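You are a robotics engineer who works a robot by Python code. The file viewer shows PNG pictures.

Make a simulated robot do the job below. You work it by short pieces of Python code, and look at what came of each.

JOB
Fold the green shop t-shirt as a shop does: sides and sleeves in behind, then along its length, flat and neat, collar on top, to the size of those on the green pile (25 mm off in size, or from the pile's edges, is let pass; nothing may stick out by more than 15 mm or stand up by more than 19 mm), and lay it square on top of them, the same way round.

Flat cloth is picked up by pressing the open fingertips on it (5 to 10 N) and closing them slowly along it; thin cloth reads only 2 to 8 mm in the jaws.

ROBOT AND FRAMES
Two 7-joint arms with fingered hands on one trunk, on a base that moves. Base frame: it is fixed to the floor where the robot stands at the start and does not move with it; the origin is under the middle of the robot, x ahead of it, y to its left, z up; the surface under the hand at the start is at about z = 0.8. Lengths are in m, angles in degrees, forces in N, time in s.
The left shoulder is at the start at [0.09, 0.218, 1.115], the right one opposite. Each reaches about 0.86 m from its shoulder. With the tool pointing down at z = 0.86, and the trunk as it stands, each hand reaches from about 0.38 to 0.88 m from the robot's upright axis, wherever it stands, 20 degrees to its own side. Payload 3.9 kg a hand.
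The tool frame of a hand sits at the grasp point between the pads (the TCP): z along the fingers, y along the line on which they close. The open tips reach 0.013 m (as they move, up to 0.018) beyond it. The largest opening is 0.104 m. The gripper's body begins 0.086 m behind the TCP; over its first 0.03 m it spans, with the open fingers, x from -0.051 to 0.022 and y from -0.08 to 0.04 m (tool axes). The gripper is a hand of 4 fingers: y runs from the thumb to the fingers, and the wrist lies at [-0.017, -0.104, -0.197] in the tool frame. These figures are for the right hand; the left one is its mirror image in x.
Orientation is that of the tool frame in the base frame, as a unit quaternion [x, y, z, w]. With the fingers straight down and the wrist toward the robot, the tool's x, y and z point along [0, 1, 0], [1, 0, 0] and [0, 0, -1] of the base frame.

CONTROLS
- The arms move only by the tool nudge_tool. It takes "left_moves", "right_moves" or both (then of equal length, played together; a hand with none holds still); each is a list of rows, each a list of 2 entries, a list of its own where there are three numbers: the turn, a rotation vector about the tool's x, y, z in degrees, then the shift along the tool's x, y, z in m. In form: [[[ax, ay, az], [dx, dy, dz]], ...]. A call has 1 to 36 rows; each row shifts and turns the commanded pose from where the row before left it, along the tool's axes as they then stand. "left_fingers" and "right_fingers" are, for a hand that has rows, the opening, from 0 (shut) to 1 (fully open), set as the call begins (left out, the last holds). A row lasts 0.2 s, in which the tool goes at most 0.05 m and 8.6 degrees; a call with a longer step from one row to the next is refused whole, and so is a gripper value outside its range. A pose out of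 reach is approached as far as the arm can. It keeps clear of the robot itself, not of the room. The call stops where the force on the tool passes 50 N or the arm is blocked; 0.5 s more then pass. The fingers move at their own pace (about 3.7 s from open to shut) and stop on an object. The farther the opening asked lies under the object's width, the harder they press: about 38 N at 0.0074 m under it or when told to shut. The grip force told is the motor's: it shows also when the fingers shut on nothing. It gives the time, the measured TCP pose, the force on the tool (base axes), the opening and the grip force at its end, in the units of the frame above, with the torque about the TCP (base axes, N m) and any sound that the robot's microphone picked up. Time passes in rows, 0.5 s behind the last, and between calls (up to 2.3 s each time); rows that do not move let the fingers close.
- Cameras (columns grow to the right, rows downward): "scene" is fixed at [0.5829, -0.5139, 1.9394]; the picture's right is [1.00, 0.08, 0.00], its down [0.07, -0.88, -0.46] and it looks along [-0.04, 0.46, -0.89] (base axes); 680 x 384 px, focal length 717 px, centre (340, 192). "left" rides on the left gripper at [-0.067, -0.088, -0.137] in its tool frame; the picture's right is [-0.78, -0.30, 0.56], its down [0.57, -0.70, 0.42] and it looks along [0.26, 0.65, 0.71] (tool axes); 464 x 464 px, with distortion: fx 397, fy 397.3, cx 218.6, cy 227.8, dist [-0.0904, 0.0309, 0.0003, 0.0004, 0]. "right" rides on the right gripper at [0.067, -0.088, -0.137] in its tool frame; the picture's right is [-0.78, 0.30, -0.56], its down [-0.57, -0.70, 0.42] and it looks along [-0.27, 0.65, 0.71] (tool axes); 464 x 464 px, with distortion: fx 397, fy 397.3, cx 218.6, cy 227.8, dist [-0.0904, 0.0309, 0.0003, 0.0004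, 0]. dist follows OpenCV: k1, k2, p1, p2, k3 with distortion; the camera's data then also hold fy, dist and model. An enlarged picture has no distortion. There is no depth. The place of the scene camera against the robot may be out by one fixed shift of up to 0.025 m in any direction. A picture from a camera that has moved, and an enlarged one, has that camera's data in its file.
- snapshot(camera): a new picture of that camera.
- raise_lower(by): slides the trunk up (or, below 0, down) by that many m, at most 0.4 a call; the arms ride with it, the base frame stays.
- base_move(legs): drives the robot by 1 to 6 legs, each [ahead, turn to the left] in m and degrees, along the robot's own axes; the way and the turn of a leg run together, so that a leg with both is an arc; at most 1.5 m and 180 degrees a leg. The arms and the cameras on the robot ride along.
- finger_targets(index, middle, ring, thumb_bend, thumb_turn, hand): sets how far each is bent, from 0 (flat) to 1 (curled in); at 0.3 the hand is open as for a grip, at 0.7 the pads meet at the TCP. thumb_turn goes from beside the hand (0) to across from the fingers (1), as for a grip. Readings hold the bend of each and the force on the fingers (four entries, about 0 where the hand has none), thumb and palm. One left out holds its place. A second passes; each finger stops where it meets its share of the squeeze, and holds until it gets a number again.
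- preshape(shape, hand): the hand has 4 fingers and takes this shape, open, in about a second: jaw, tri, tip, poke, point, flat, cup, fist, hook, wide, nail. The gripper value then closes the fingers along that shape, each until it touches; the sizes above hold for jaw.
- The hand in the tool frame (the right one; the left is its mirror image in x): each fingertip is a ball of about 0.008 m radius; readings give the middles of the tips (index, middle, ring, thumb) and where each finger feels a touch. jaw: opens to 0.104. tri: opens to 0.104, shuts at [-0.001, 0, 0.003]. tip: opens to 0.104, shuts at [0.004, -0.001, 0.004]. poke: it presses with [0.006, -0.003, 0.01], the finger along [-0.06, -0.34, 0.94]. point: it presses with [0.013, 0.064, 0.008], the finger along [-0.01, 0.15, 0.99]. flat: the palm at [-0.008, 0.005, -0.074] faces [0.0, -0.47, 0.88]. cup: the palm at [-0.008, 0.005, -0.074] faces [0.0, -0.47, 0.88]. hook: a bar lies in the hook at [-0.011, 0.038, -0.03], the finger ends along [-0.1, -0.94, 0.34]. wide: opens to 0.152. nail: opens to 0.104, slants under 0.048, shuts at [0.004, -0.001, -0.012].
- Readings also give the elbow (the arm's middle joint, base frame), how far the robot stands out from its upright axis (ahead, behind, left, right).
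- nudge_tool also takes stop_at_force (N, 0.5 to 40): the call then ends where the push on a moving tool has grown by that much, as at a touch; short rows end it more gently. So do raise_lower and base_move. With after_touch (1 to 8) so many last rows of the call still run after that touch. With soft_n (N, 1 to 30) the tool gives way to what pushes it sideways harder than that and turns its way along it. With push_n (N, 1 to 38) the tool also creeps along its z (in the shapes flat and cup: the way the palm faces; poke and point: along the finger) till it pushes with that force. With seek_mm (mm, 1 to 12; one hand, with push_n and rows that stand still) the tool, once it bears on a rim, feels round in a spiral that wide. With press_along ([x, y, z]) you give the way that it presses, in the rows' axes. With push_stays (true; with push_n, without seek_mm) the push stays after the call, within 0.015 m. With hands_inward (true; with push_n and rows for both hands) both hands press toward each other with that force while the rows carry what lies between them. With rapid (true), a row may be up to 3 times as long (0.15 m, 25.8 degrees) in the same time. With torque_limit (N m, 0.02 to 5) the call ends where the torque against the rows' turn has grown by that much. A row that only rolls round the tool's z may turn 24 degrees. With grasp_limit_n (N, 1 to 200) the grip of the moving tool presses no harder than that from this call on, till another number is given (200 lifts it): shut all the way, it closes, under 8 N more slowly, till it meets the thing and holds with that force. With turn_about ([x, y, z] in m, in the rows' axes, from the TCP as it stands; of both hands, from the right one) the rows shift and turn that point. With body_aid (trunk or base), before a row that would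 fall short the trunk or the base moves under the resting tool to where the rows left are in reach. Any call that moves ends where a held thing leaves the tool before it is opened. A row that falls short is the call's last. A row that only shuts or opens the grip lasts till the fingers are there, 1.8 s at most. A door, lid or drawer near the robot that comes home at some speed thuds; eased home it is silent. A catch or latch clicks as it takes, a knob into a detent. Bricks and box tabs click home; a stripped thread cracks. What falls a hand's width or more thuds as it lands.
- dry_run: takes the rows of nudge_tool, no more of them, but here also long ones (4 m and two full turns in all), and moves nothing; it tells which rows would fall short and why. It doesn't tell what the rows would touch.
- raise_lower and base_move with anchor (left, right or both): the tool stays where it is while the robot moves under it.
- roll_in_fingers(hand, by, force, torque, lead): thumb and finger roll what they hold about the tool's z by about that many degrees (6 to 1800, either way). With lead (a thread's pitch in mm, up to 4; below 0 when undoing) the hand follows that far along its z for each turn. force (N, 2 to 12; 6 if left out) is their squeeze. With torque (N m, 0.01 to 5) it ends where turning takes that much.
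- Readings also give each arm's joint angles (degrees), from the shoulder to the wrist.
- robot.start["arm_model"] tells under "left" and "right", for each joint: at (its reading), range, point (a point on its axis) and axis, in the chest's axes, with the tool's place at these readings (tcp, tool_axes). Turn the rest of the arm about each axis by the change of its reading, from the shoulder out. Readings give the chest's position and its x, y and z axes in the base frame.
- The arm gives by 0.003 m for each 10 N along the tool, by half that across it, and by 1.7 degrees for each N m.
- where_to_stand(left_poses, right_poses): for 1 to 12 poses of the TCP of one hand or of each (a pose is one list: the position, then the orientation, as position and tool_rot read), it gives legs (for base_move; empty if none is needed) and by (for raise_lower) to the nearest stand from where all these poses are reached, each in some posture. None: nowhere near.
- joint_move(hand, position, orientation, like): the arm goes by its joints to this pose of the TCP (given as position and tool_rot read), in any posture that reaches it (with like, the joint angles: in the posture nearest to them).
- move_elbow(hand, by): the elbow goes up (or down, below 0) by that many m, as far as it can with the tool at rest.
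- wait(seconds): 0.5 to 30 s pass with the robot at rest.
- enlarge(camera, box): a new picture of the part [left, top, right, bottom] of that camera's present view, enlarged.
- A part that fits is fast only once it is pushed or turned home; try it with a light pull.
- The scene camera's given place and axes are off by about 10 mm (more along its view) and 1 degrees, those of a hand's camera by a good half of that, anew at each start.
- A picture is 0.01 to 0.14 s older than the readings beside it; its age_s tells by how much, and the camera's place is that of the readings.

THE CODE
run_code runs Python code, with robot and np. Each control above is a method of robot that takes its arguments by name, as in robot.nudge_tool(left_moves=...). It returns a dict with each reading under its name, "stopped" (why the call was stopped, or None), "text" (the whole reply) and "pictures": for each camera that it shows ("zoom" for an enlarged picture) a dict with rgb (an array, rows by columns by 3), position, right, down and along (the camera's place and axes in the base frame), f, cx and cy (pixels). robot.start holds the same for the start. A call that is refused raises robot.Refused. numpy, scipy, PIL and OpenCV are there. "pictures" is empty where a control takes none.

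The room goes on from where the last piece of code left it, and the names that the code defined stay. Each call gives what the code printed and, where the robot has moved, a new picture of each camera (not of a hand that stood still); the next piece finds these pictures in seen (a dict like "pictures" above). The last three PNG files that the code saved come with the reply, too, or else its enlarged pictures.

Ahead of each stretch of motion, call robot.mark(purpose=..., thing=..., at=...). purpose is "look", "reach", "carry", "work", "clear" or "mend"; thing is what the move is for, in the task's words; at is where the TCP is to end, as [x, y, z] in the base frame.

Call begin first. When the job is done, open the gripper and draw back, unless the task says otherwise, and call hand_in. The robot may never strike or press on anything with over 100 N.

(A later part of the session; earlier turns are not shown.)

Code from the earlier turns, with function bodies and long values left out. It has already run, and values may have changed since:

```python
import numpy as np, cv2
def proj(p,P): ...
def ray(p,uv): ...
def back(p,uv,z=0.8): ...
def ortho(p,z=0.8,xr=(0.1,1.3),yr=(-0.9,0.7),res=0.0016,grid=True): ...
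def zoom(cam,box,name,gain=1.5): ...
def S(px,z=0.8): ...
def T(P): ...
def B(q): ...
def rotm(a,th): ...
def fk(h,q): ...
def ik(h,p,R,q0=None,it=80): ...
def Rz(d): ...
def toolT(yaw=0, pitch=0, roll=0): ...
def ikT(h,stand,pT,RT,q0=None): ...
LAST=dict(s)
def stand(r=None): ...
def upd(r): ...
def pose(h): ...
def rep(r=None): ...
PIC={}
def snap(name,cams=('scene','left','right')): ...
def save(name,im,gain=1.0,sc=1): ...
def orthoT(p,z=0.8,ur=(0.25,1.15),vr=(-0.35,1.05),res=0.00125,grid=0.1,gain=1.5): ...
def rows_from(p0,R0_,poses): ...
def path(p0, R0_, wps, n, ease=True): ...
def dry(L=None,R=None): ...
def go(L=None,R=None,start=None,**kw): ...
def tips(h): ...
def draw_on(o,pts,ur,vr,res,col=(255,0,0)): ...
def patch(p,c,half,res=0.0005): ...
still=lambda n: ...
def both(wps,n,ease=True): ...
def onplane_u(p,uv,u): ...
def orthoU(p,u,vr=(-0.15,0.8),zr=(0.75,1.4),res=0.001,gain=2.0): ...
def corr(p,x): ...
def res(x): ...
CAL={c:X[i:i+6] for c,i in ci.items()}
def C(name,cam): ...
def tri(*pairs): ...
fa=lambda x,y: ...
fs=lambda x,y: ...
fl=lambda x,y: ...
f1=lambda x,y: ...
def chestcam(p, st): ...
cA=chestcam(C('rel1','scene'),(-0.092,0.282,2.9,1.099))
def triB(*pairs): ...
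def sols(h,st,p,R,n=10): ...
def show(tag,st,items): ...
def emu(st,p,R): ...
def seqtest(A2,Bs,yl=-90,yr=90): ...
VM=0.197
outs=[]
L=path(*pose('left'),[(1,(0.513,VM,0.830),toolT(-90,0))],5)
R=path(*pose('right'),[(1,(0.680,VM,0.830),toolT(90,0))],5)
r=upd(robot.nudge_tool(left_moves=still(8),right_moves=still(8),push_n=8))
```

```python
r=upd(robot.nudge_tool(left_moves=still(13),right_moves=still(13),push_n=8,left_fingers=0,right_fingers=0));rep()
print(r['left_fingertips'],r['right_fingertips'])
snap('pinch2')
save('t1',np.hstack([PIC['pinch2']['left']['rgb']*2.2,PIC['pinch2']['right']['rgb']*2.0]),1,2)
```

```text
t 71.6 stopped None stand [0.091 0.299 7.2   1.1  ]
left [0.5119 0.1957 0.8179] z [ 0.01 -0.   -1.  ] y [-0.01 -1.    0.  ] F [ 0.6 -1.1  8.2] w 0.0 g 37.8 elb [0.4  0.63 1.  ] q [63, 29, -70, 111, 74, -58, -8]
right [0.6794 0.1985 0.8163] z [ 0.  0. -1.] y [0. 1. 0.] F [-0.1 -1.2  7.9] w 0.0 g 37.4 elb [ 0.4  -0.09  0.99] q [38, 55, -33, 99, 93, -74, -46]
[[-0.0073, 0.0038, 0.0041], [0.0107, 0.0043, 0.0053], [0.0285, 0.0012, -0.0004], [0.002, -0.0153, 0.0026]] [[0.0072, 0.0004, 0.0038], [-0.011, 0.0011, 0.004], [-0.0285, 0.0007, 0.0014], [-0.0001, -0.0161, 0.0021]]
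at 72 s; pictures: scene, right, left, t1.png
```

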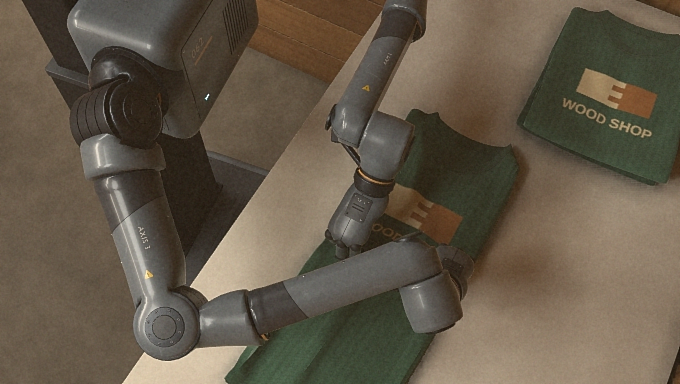

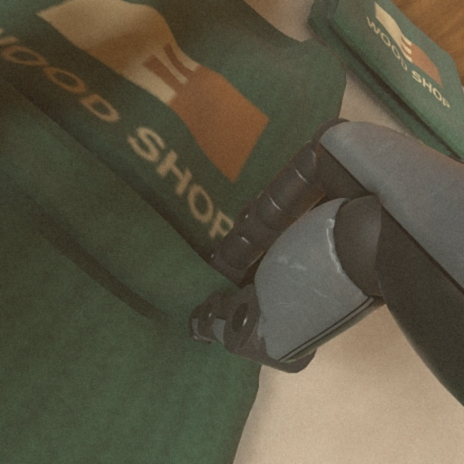

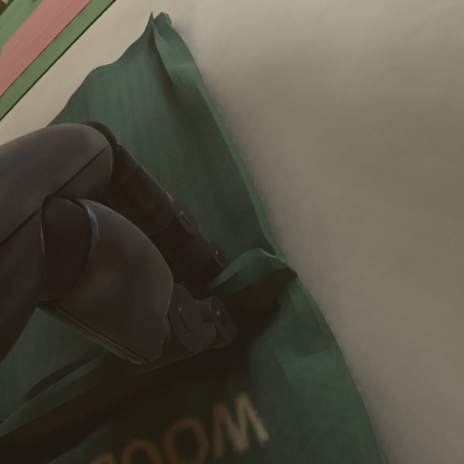

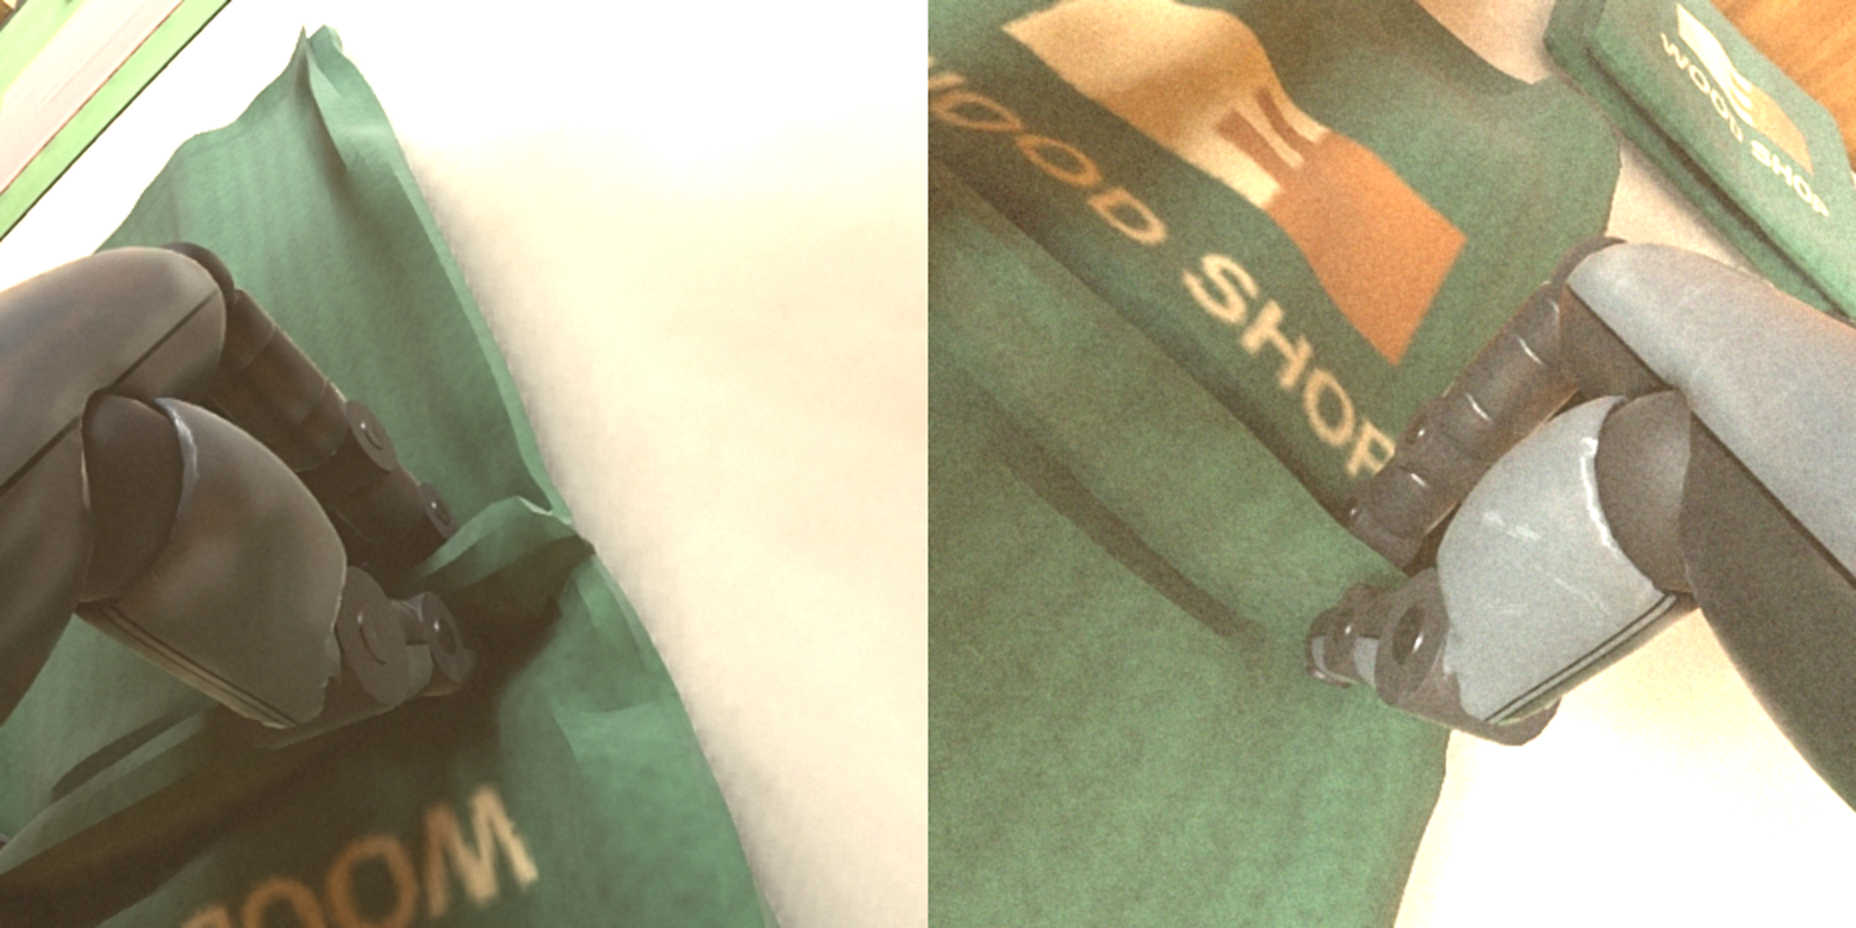

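```python
robot.mark(purpose='work',thing='green shop t-shirt',at=B([0.51,0.36,1.2]).tolist())
SEP=0.176
def pair(uc,v,z,yaw=0,pl=0,pr=0,yl=0,yr=0,sep=None):
    # ridge centre (uc,v,z); yaw of the ridge; tilt of each hand toward +v; extra yaw of each hand
    sep=sep or SEP;Ry=Rz(yaw);c=np.array([uc,v,z])
    RL=toolT(-90+yaw+yl,-pl);RR=toolT(90+yaw+yr,pr)
    gl=c+Ry@np.array([-sep/2,0,0]);gr=c+Ry@np.array([sep/2,0,0])
    return (gl-RL@np.array([0,-0.0056,0.003]),RL),(gr-RR@np.array([0,-0.0077,0.003]),RR)
def both2(wps,n,ease=True):
    ps=[(w[0],pair(*w[1:])) for w in wps]
    return path(*pose('left'),[(f,*p[0]) for f,p in ps],n,ease),path(*pose('right'),[(f,*p[1]) for f,p in ps],n,ease)
L,R=both2([(1,0.596,0.225,0.925,0,0,5)],10)
r=go(L,R)
snap('lift2')
save('t1',np.hstack([PIC['lift2']['left']['rgb']*2.2,PIC['lift2']['right']['rgb']*2.0]),1,2)
```

```text
t 74.1 stopped None stand [0.091 0.299 7.2   1.1  ]
left [0.5099 0.2209 0.9235] z [-0.01  0.01 -1.  ] y [ 0.   -1.   -0.01] F [ 1.7 -0.1 -0.3] w 0.0 g 37.9 elb [0.41 0.65 1.05] q [70, 34, -59, 118, 85, -67, -5]
right [0.6847 0.2324 0.9236] z [-0.01  0.09 -1.  ] y [-0.    1.    0.09] F [-1.7  0.2 -0.3] w 0.0 g 38.2 elb [ 0.42 -0.08  1.02] q [47, 54, -27, 99, 99, -80, -39]
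at 74 s; pictures: scene, right, left, t1.png
```

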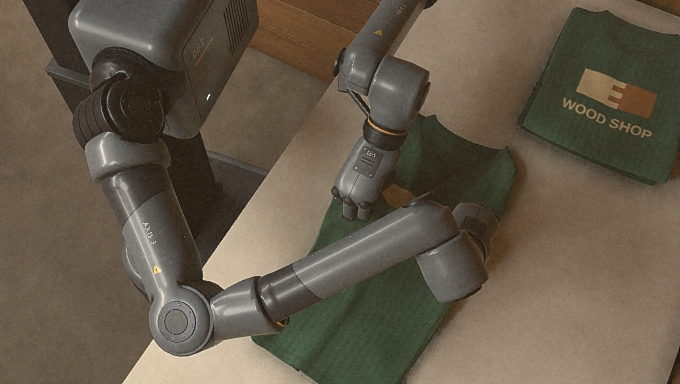

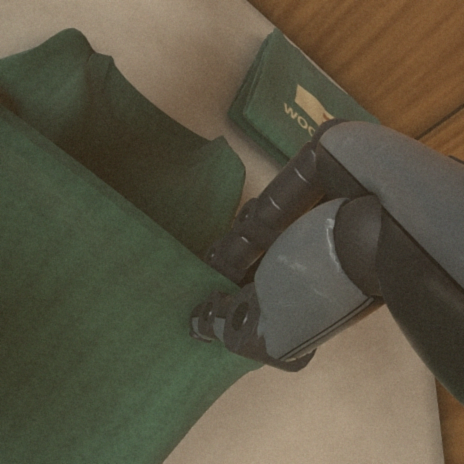

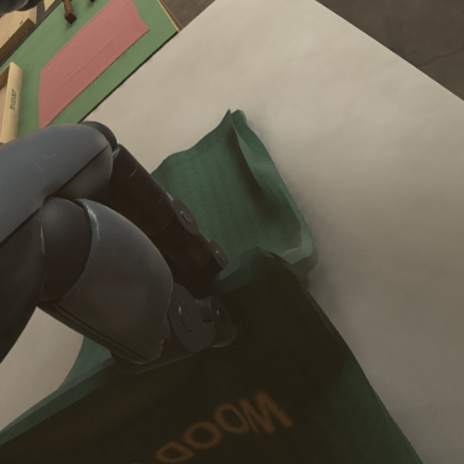

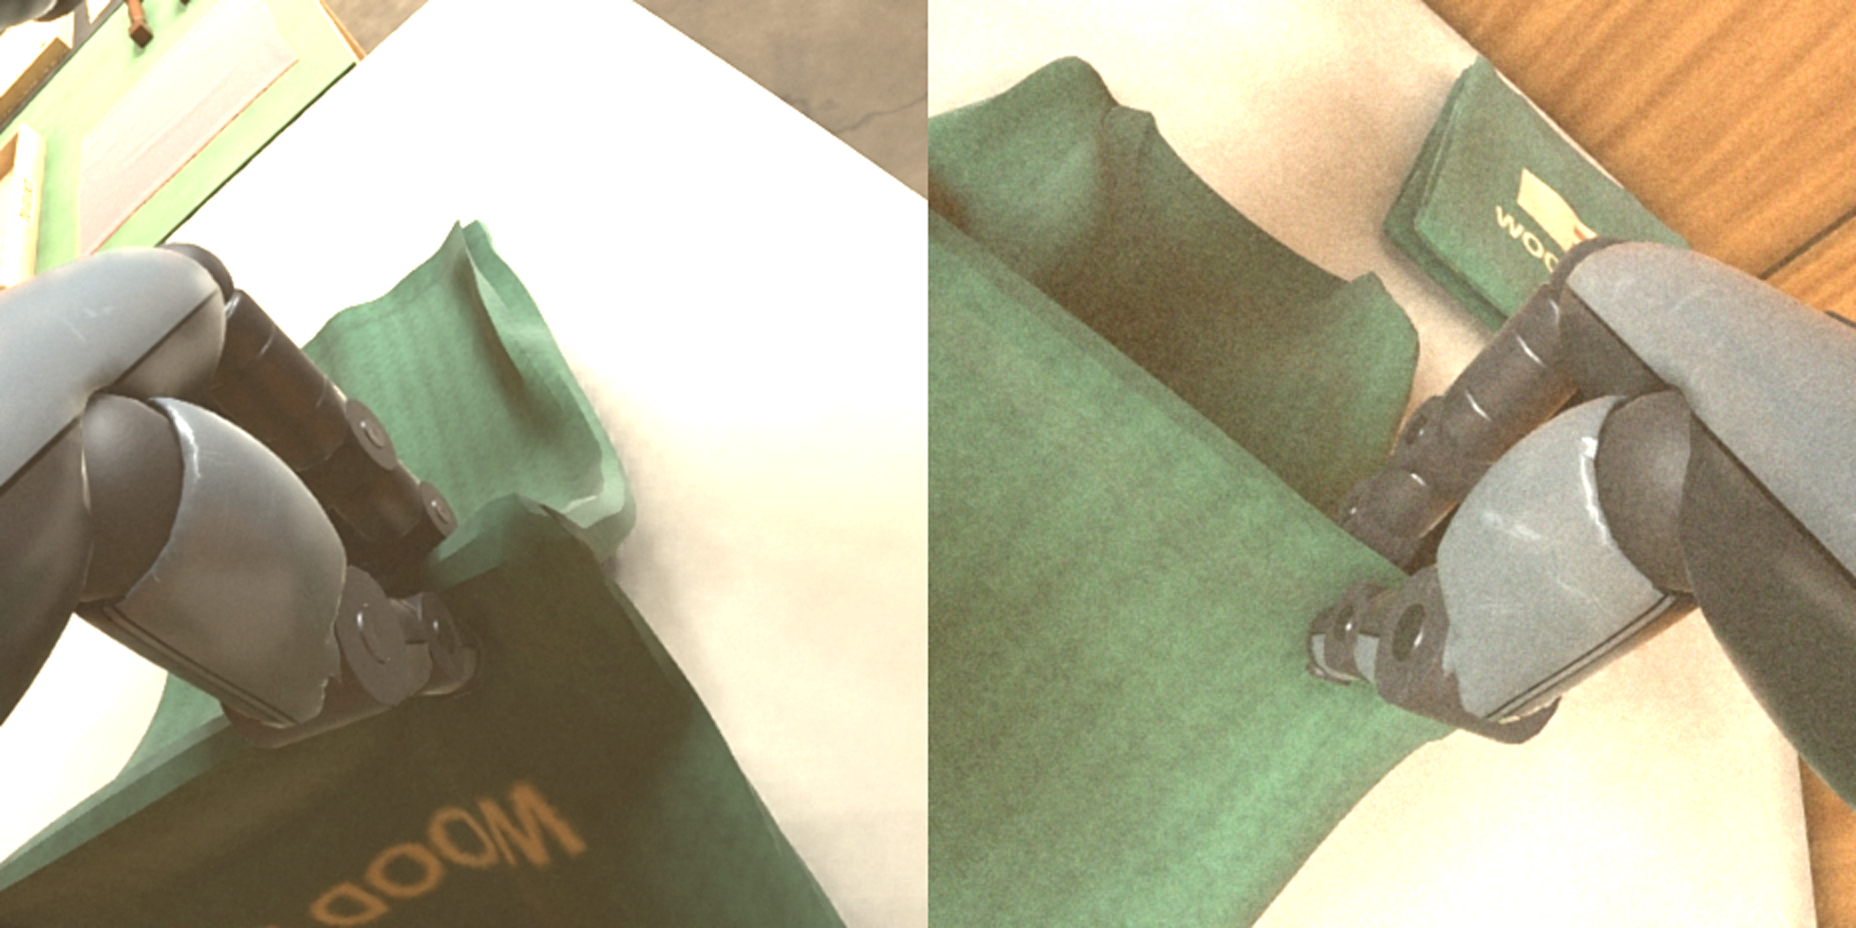

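```python
L,R=both2([(1,0.596,0.325,1.085,0,8,15)],14)
dry(L,R)
r=go(L,R)
r=upd(robot.raise_lower(by=0.12));rep()
snap('hang2')
save('t1',np.hstack([PIC['hang2']['left']['rgb']*2.2,PIC['hang2']['right']['rgb']*2.0]),1,2)
```

```text
every row is in reach
left fingertips at the last pose, as now bent (base frame): [[0.586, 0.08, 1.082], [0.602, 0.071, 1.082], [0.62, 0.067, 1.087], [0.602, 0.093, 1.086]]
right fingertips at the last pose, as now bent (base frame): [[0.754, 0.023, 1.086], [0.771, 0.017, 1.085], [0.787, 0.007, 1.089], [0.754, 0.005, 1.084]]
t 77.5 stopped None stand [0.091 0.299 7.2   1.098]
left [0.5078 0.3189 1.0868] z [-0.    0.14 -0.99] y [-0.01 -0.99 -0.14] F [ 1.5 -0.2 -0.7] w 0.0 g 37.5 elb [0.4  0.68 1.14] q [82, 46, -40, 115, 110, -88, -7]
right [0.6837 0.3312 1.0892] z [-0.    0.26 -0.97] y [-0.    0.97  0.26] F [-1.4  0.4 -0.4] w 0.0 g 37.9 elb [ 0.47 -0.02  1.07] q [66, 46, -25, 93, 104, -82, -26]
t 79.8 stopped None stand [0.091 0.299 7.2   1.216]
left [0.5086 0.3193 1.2063] z [-0.    0.14 -0.99] y [-0.01 -0.99 -0.14] F [ 1.8 -0.3 -0.6] w 0.0 g 37.5 elb [0.4  0.68 1.26] q [83, 46, -41, 115, 111, -88, -7]
right [0.685  0.3315 1.209 ] z [ 0.    0.26 -0.97] y [-0.    0.97  0.26] F [-1.2  0.1 -0.4] w 0.0 g 37.6 elb [ 0.47 -0.02  1.19] q [66, 46, -25, 93, 104, -81, -26]
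at 81 s; pictures: scene, right, left, t1.png
```

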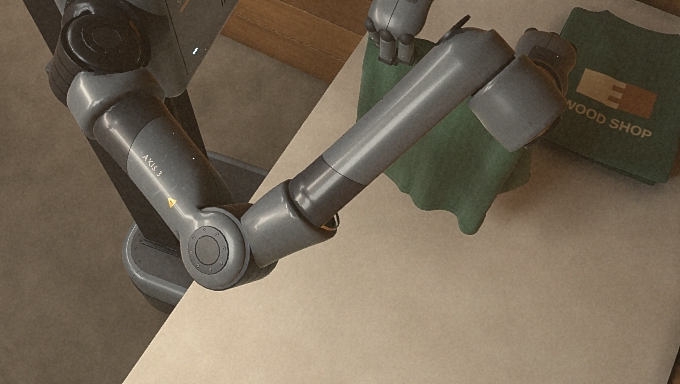

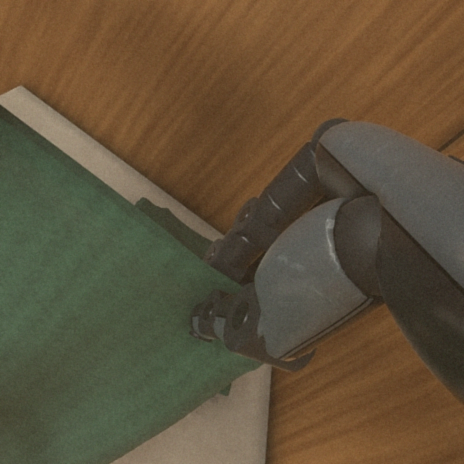

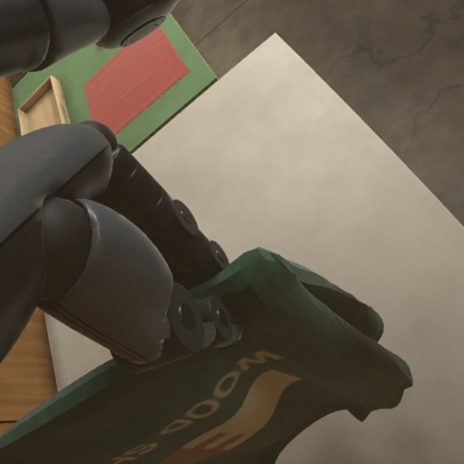

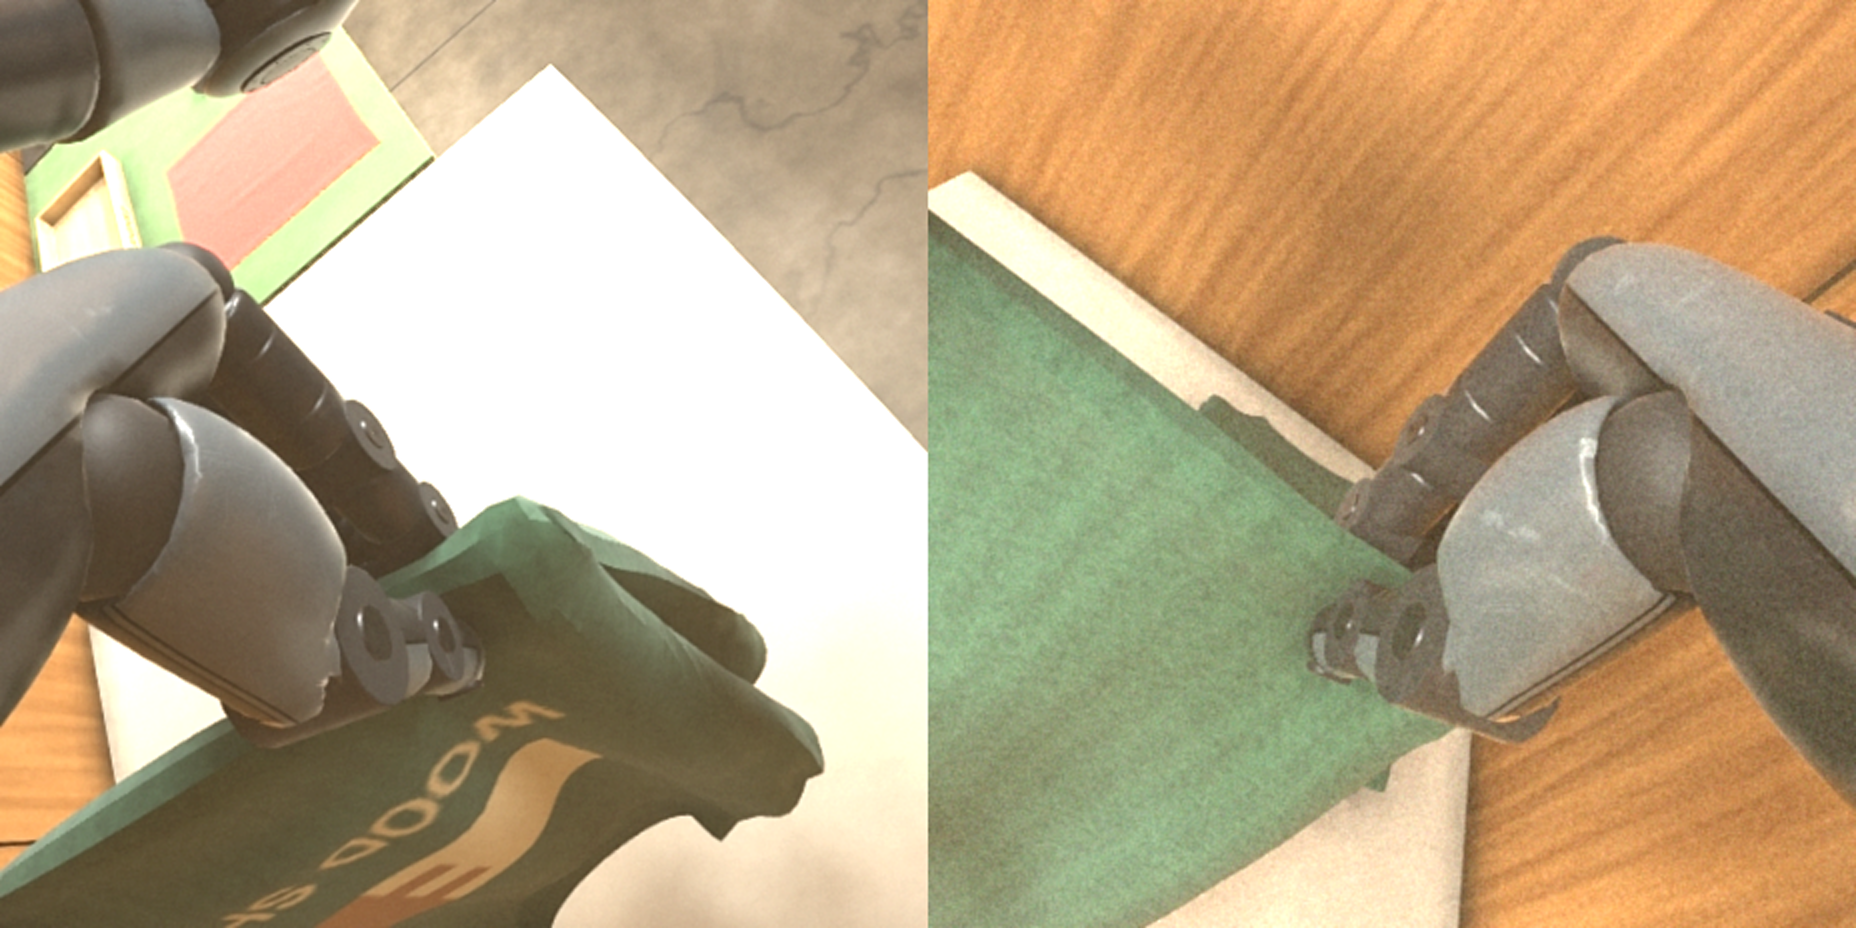

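```python
p=zoom('scene',[340,20,580,250],'t1',1.9);save('t1',p['rgb'][:,130:550],1.8,2.5)
b=zoom('left',[230,230,440,464],'t2',2.2);save('t2',b['rgb'],2.3,2)
```

```text
t1 (384, 680, 3) 1196.3 139.7 287.2
t2 (464, 464, 3) 749.1 1.7 -4.2
at 84 s; pictures: t1.png, t2.png
```

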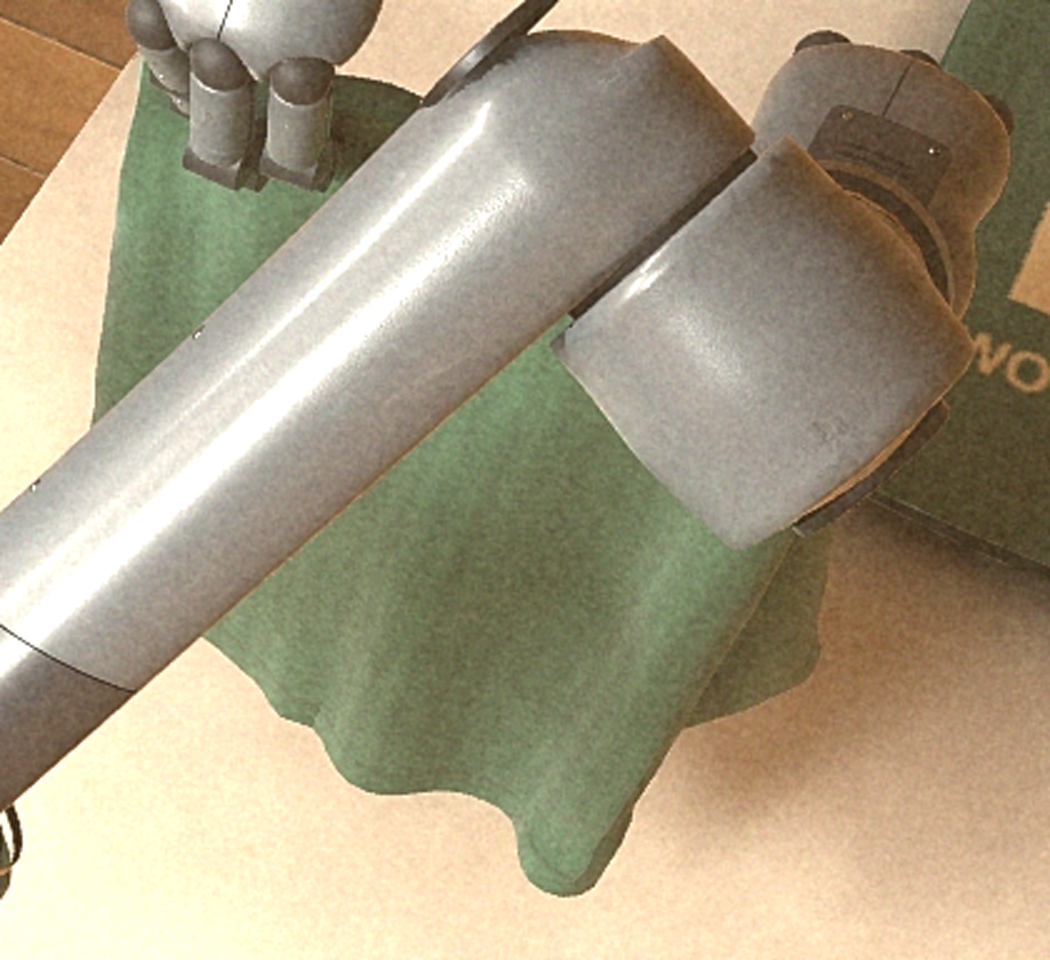

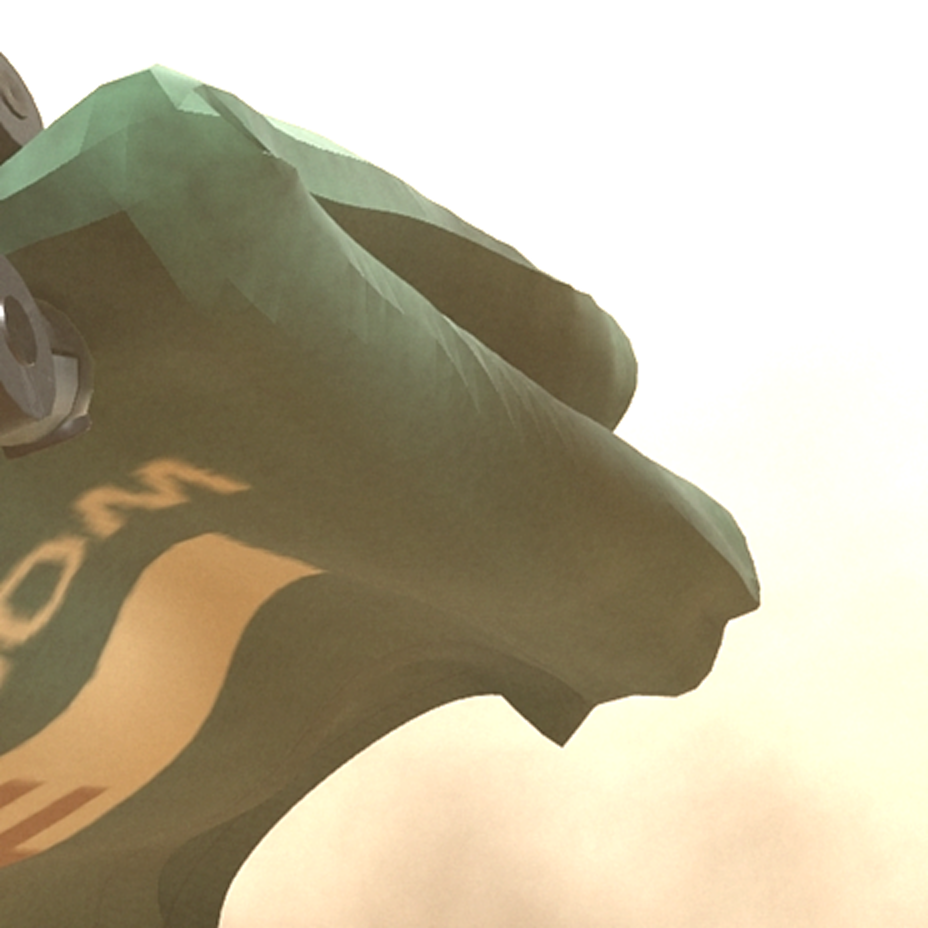

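```python
for z in(0.2,0.23): print('column foot',back(cA,[(119,228),(167,163),(80,209)],z).round(3))
print('edge',T(back(C('hang2','scene'),[(122,383),(260,184),(385,3)],0.801)).round(3),'left',T(back(C('rel1','scene'),[(638,1),(679,17)],0.801)).round(3))
YAW=1.9
def ucen(v): return 0.818-np.tan(np.radians(YAW))*(v-0.56)
LAY=[(0.925,1.165),(0.90,1.135),(0.835,1.108),(0.775,1.07),(0.70,1.0),(0.64,0.935),(0.60,0.885),(0.578,0.865)]
def test(Bs):
    ps=[pair(0.78,0.80,1.2,12,18,22)]+[pair(ucen(v),v,z,YAW,30,30) for v,z in LAY]
    print(Bs);dry([emu(Bs,*p[0]) for p in ps],[emu(Bs,*p[1]) for p in ps])
    for h,i in(('left',0),('right',1)):
        q=LAST[h+'_joint angles']
        for p in ps:
            q,e,pts=ikT(h,Bs,*p[i],q);print('  ',h,round(e,3),q.round().astype(int).tolist(),pts[3].round(2),pts[5].round(2))
test((0.27,0.42,36,1.216))
```

```text
column foot [[-0.075 -0.102  0.2  ]
 [-0.069  0.125  0.2  ]
 [-0.202 -0.102  0.2  ]]
column foot [[-0.06  -0.11   0.23 ]
 [-0.054  0.113  0.23 ]
 [-0.185 -0.11   0.23 ]]
edge [[ 0.321 -0.18   0.801]
 [ 0.321  0.229  0.801]
 [ 0.319  0.719  0.801]] left [[0.778 0.983 0.801]
 [0.865 0.982 0.801]]
(0.27, 0.42, 36, 1.216)
every row is in reach
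left fingertips at the last pose, as now bent (base frame): [[0.597, -0.041, 0.859], [0.607, -0.055, 0.859], [0.619, -0.069, 0.865], [0.614, -0.038, 0.871]]
right fingertips at the last pose, as now bent (base frame): [[0.718, -0.167, 0.869], [0.729, -0.181, 0.868], [0.738, -0.197, 0.871], [0.709, -0.183, 0.862]]
   left 0.0 [88, 40, -46, 84, 107, -105, -45] [0.39 0.88 1.27] [0.7  0.82 1.42]
   left 0.0 [90, 37, -54, 63, 94, -109, -77] [0.4  0.87 1.28] [0.74 0.91 1.39]
   left 0.0 [87, 38, -54, 71, 94, -106, -72] [0.4  0.87 1.26] [0.74 0.88 1.36]
   left 0.0 [84, 36, -55, 81, 93, -103, -62] [0.4  0.87 1.24] [0.74 0.82 1.33]
   left 0.0 [81, 33, -57, 87, 91, -99, -54] [0.41 0.86 1.22] [0.74 0.76 1.29]
   left 0.0 [77, 25, -63, 91, 86, -93, -46] [0.43 0.84 1.19] [0.74 0.68 1.22]
   left 0.0 [75, 17, -70, 88, 80, -87, -41] [0.45 0.81 1.16] [0.74 0.62 1.16]
   left 0.0 [72, 11, -75, 83, 76, -82, -39] [0.46 0.78 1.14] [0.75 0.58 1.11]
   left 0.0 [72, 7, -77, 80, 75, -80, -39] [0.46 0.76 1.13] [0.75 0.56 1.09]
   right 0.0 [75, 36, -31, 69, 92, -68, -27] [0.75 0.39 1.21] [0.92 0.66 1.35]
   right 0.0 [83, 19, -33, 41, 88, -50, -34] [0.7  0.47 1.22] [0.92 0.74 1.29]
   right 0.0 [74, 24, -34, 54, 85, -49, -30] [0.72 0.44 1.18] [0.92 0.72 1.26]
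   right 0.0 [62, 34, -32, 74, 84, -49, -25] [0.74 0.37 1.14] [0.92 0.65 1.23]
   right 0.0 [51, 42, -29, 85, 86, -48, -26] [0.74 0.31 1.11] [0.92 0.59 1.19]
   right 0.0 [36, 48, -24, 93, 92, -46, -35] [0.72 0.24 1.08] [0.92 0.52 1.12]
   right 0.0 [25, 50, -20, 94, 99, -46, -47] [0.69 0.2  1.06] [0.93 0.46 1.06]
   right 0.0 [19, 49, -17, 91, 104, -47, -58] [0.67 0.18 1.04] [0.93 0.42 1.01]
   right 0.0 [16, 49, -15, 90, 106, -49, -63] [0.66 0.17 1.04] [0.93 0.4  0.99]
at 84 s; pictures: scene
```

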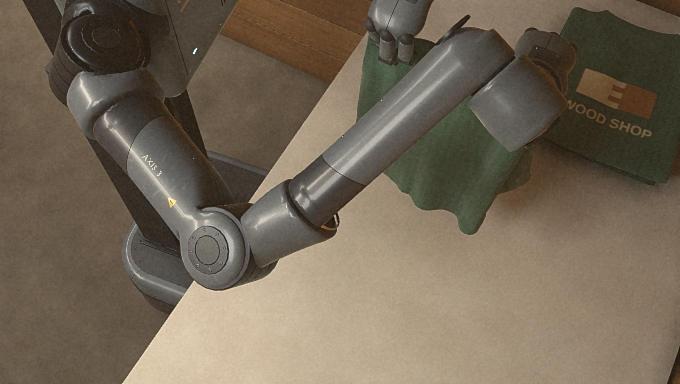

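```python
robot.mark(purpose='carry',thing='green shop t-shirt',at=B([0.73,0.572,0.865]).tolist())
r=upd(robot.base_move(legs=[[0.03,30],[0.179,-1]]));rep();print(r['stands out'])
snap('B');
```

```text
t 87.5 stopped None stand [ 0.259  0.42  37.6    1.216]
left [0.6129 0.6454 1.206 ] z [-0.07  0.12 -0.99] y [ 0.49 -0.86 -0.14] F [ 1.8  0.5 -1. ] w 0.0 g 37.5 elb [0.33 0.91 1.26] q [83, 46, -41, 116, 110, -88, -6]
right [0.7596 0.7437 1.2084] z [-0.13  0.22 -0.97] y [-0.48  0.84  0.26] F [-0.9 -0.1 -0.4] w 0.0 g 38.0 elb [0.75 0.33 1.19] q [66, 46, -25, 93, 104, -81, -26]
[0.64, 0.24, 0.41, 0.45]
at 89 s; pictures: scene, right, left
```

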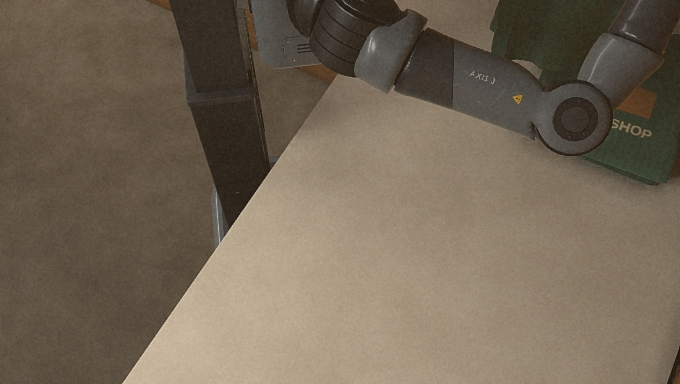

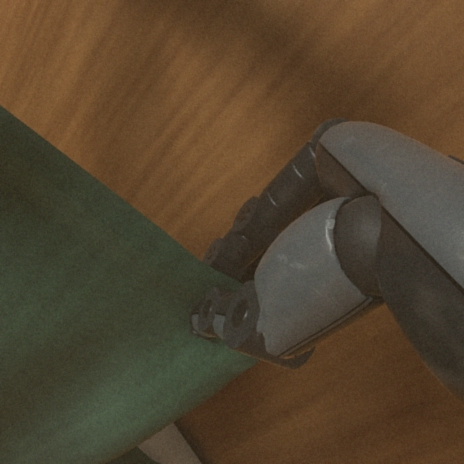

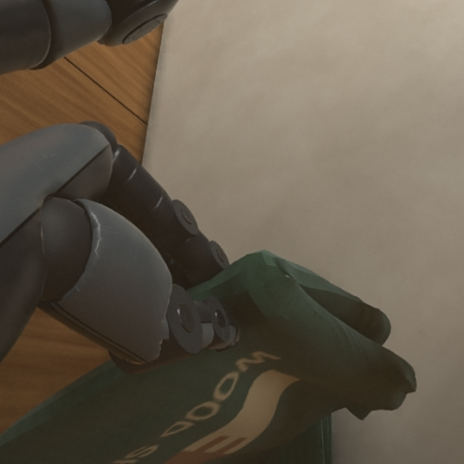

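```python
p=C('hang2','left')
print('collar tip',T(back(p,[(361,420)],0.885)).round(3),'shoulder',T(back(p,[(411,385),(398,405)],0.91)).round(3),'hem corner',T(back(p,[(382,328)],0.90)).round(3))
p=corr(PIC['hang2']['scene'],CAL['scene'])
print('hem',T(back(p,[(468,235),(425,210),(408,196),(385,172)],0.90)).round(3),'far sh',T(back(p,[(529,180)],0.91)).round(3))
L,R=both2([(0.5,0.775,0.80,1.20,15,20,23),(1,ucen(0.915),0.915,1.17,YAW,28,32)],18)
dry(L,R)
Bs=stand();q=LAST['left_joint angles']
for P_,R_ in L[1::2]:
    q,e,pts=ikT('left',Bs,P_,R_,q);print(round(e,3),q.round().astype(int).tolist(),pts[3].round(2),pts[5].round(2))
```

```text
collar tip [[0.545 0.38  0.885]] shoulder [[0.479 0.375 0.91 ]
 [0.5   0.385 0.91 ]] hem corner [[0.472 0.313 0.9  ]]
hem [[0.696 0.272 0.9  ]
 [0.617 0.278 0.9  ]
 [0.581 0.288 0.9  ]
 [0.527 0.309 0.9  ]] far sh [[0.742 0.406 0.91 ]]
every row is in reach
left fingertips at the last pose, as now bent (base frame): [[1.02, 0.527, 1.166], [1.037, 0.52, 1.165], [1.054, 0.513, 1.17], [1.036, 0.538, 1.176]]
right fingertips at the last pose, as now bent (base frame): [[1.189, 0.475, 1.176], [1.206, 0.468, 1.175], [1.221, 0.458, 1.177], [1.19, 0.458, 1.167]]
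0.0 [84, 45, -42, 110, 110, -90, -12] [0.34 0.9  1.26] [0.61 0.73 1.42]
0.0 [86, 43, -43, 103, 110, -94, -19] [0.35 0.89 1.27] [0.63 0.75 1.42]
0.0 [88, 40, -45, 94, 108, -98, -28] [0.36 0.88 1.27] [0.66 0.77 1.42]
0.0 [90, 37, -47, 85, 107, -102, -38] [0.38 0.87 1.28] [0.69 0.79 1.42]
0.0 [92, 35, -49, 77, 104, -106, -48] [0.39 0.86 1.28] [0.71 0.82 1.42]
0.0 [93, 34, -51, 69, 101, -108, -58] [0.39 0.86 1.29] [0.72 0.85 1.41]
0.0 [94, 33, -53, 63, 99, -108, -68] [0.4  0.85 1.29] [0.73 0.87 1.41]
0.0 [94, 32, -54, 58, 96, -109, -75] [0.4  0.85 1.29] [0.73 0.89 1.4 ]
0.0 [94, 31, -55, 54, 95, -109, -80] [0.4  0.85 1.29] [0.74 0.91 1.39]
at 89 s; pictures: scene
```

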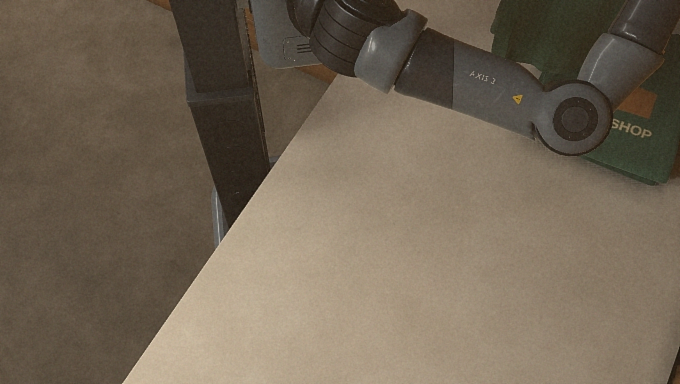

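```python
L,R=both2([(0.5,0.775,0.795,1.20,15,22,23),(0.8,0.80,0.87,1.185,6,30,29),(1,ucen(0.902),0.902,1.158,YAW,33,32)],22)
d=dry(L,R)
if 'every row' in d['text']:
    r=go(L,R);print(r['stands out'])
    snap('top')
```

```text
every row is in reach
left fingertips at the last pose, as now bent (base frame): [[1.015, 0.515, 1.153], [1.032, 0.508, 1.152], [1.049, 0.501, 1.158], [1.03, 0.526, 1.164]]
right fingertips at the last pose, as now bent (base frame): [[1.184, 0.463, 1.164], [1.201, 0.456, 1.163], [1.216, 0.446, 1.165], [1.185, 0.446, 1.156]]
t 94.3 stopped None stand [ 0.259  0.42  37.6    1.215]
left [0.7174 0.8919 1.1583] z [-0.02  0.54 -0.84] y [ 0.03 -0.84 -0.54] F [ 0.7  0.4 -0.9] w 0.0 g 37.6 elb [0.4  0.86 1.29] q [94, 34, -60, 64, 96, -106, -74]
right [0.8923 0.909  1.1662] z [-0.02  0.53 -0.85] y [-0.03  0.85  0.53] F [-0.6  0.1 -0.4] w 0.0 g 38.0 elb [0.71 0.44 1.19] q [74, 26, -30, 55, 85, -50, -30]
[0.84, 0.24, 0.34, 0.34]
at 95 s; pictures: scene, right, left
```

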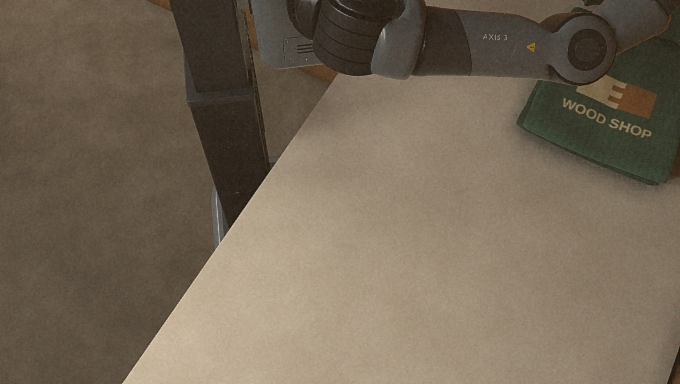

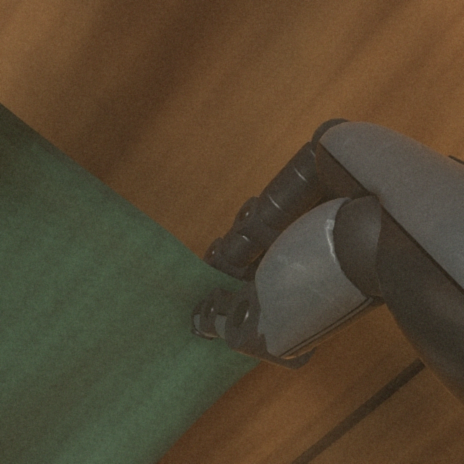

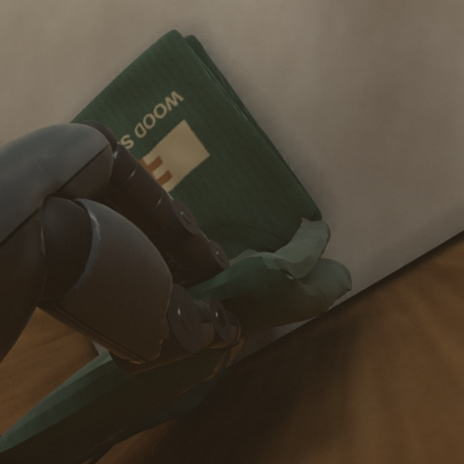

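```python
save('o1',orthoT(C('top','left'),0.83,(0.55,1.05),(0.45,1.05),0.0007,0.05,2.3))
b=zoom('left',[170,170,390,400],'t2',2.2);save('t2',b['rgb'],2.8,2)
```

```text
t2 (464, 464, 3) 779.6 107.0 115.4
at 95 s; pictures: o1.png, t2.png
```

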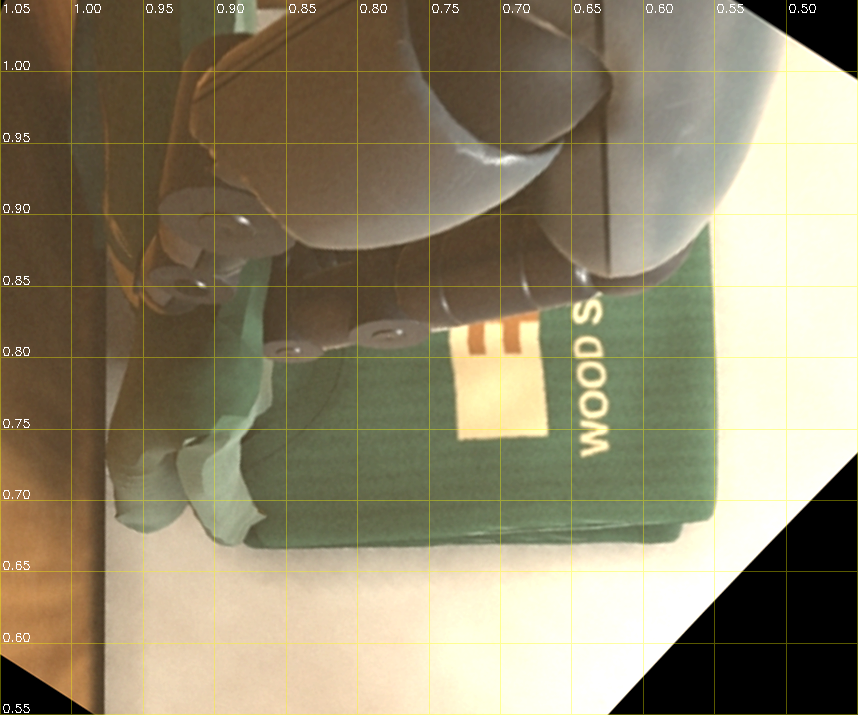

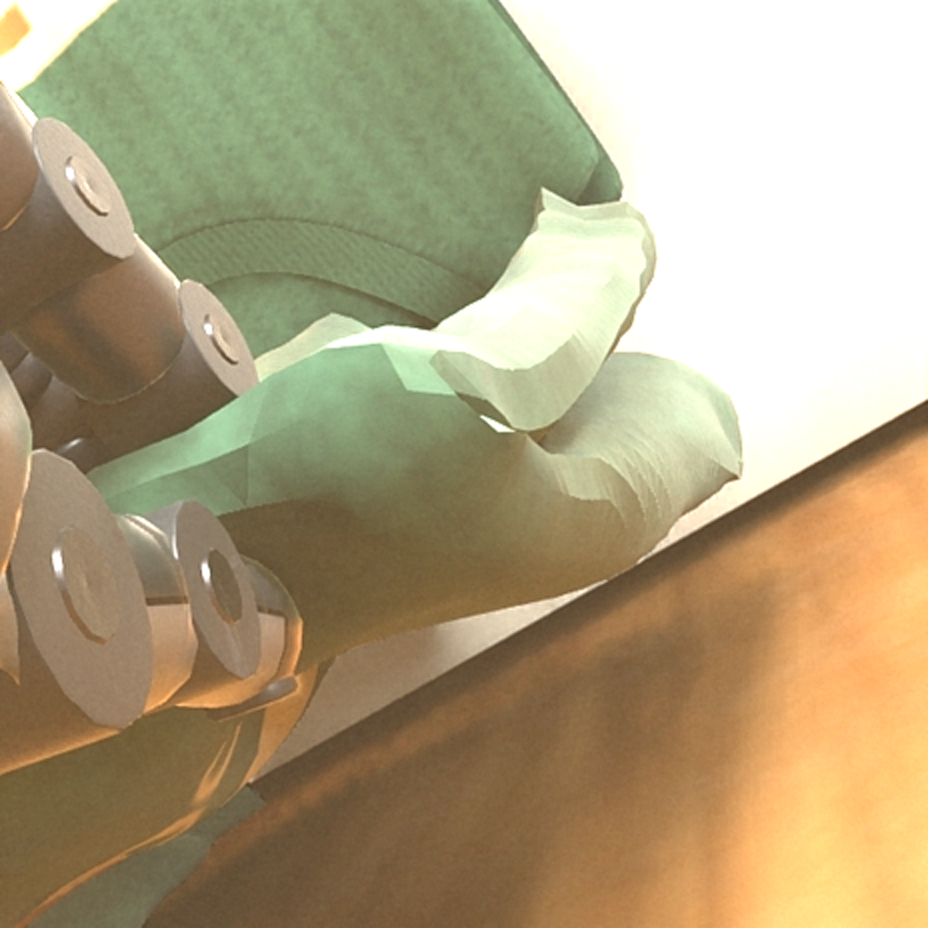

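```python
def ucen(v): return 0.820-np.tan(np.radians(YAW))*(v-0.56)
W1=[(0.2,0.888,1.135),(0.6,0.828,1.108),(1,0.768,1.066)]
L,R=both2([(f,ucen(v),v,z,YAW,32,32) for f,v,z in W1],16)
d=dry(L,R)
if 'every row' in d['text']:
    r=go(L,R)
    snap('lay1')
    save('o1',orthoT(C('lay1','left'),0.84,(0.55,1.05),(0.45,1.05),0.0007,0.05,2.3))
    b=zoom('left',[170,200,430,464],'t2',2.2);save('t2',b['rgb'],2.6,2)
```

```text
every row is in reach
left fingertips at the last pose, as now bent (base frame): [[0.967, 0.391, 1.06], [0.984, 0.384, 1.058], [1.002, 0.377, 1.065], [0.983, 0.402, 1.071]]
right fingertips at the last pose, as now bent (base frame): [[1.137, 0.339, 1.071], [1.154, 0.332, 1.07], [1.169, 0.322, 1.072], [1.138, 0.321, 1.063]]
t 98.3 stopped None stand [ 0.259  0.42  37.6    1.217]
left [0.7252 0.7589 1.0645] z [-0.01  0.53 -0.85] y [ 0.03 -0.85 -0.53] F [ 1.   0.4 -0.8] w 0.0 g 38.5 elb [0.41 0.85 1.24] q [86, 29, -64, 82, 93, -96, -55]
right [0.901  0.7754 1.0724] z [-0.02  0.53 -0.85] y [-0.03  0.84  0.53] F [-0.7  0.2  0. ] w 0.0 g 37.9 elb [0.72 0.3  1.1 ] q [47, 43, -25, 85, 89, -48, -31]
t2 (464, 464, 3) 666.9 87.7 47.8
at 99 s; pictures: scene, right, left, o1.png, t2.png
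```

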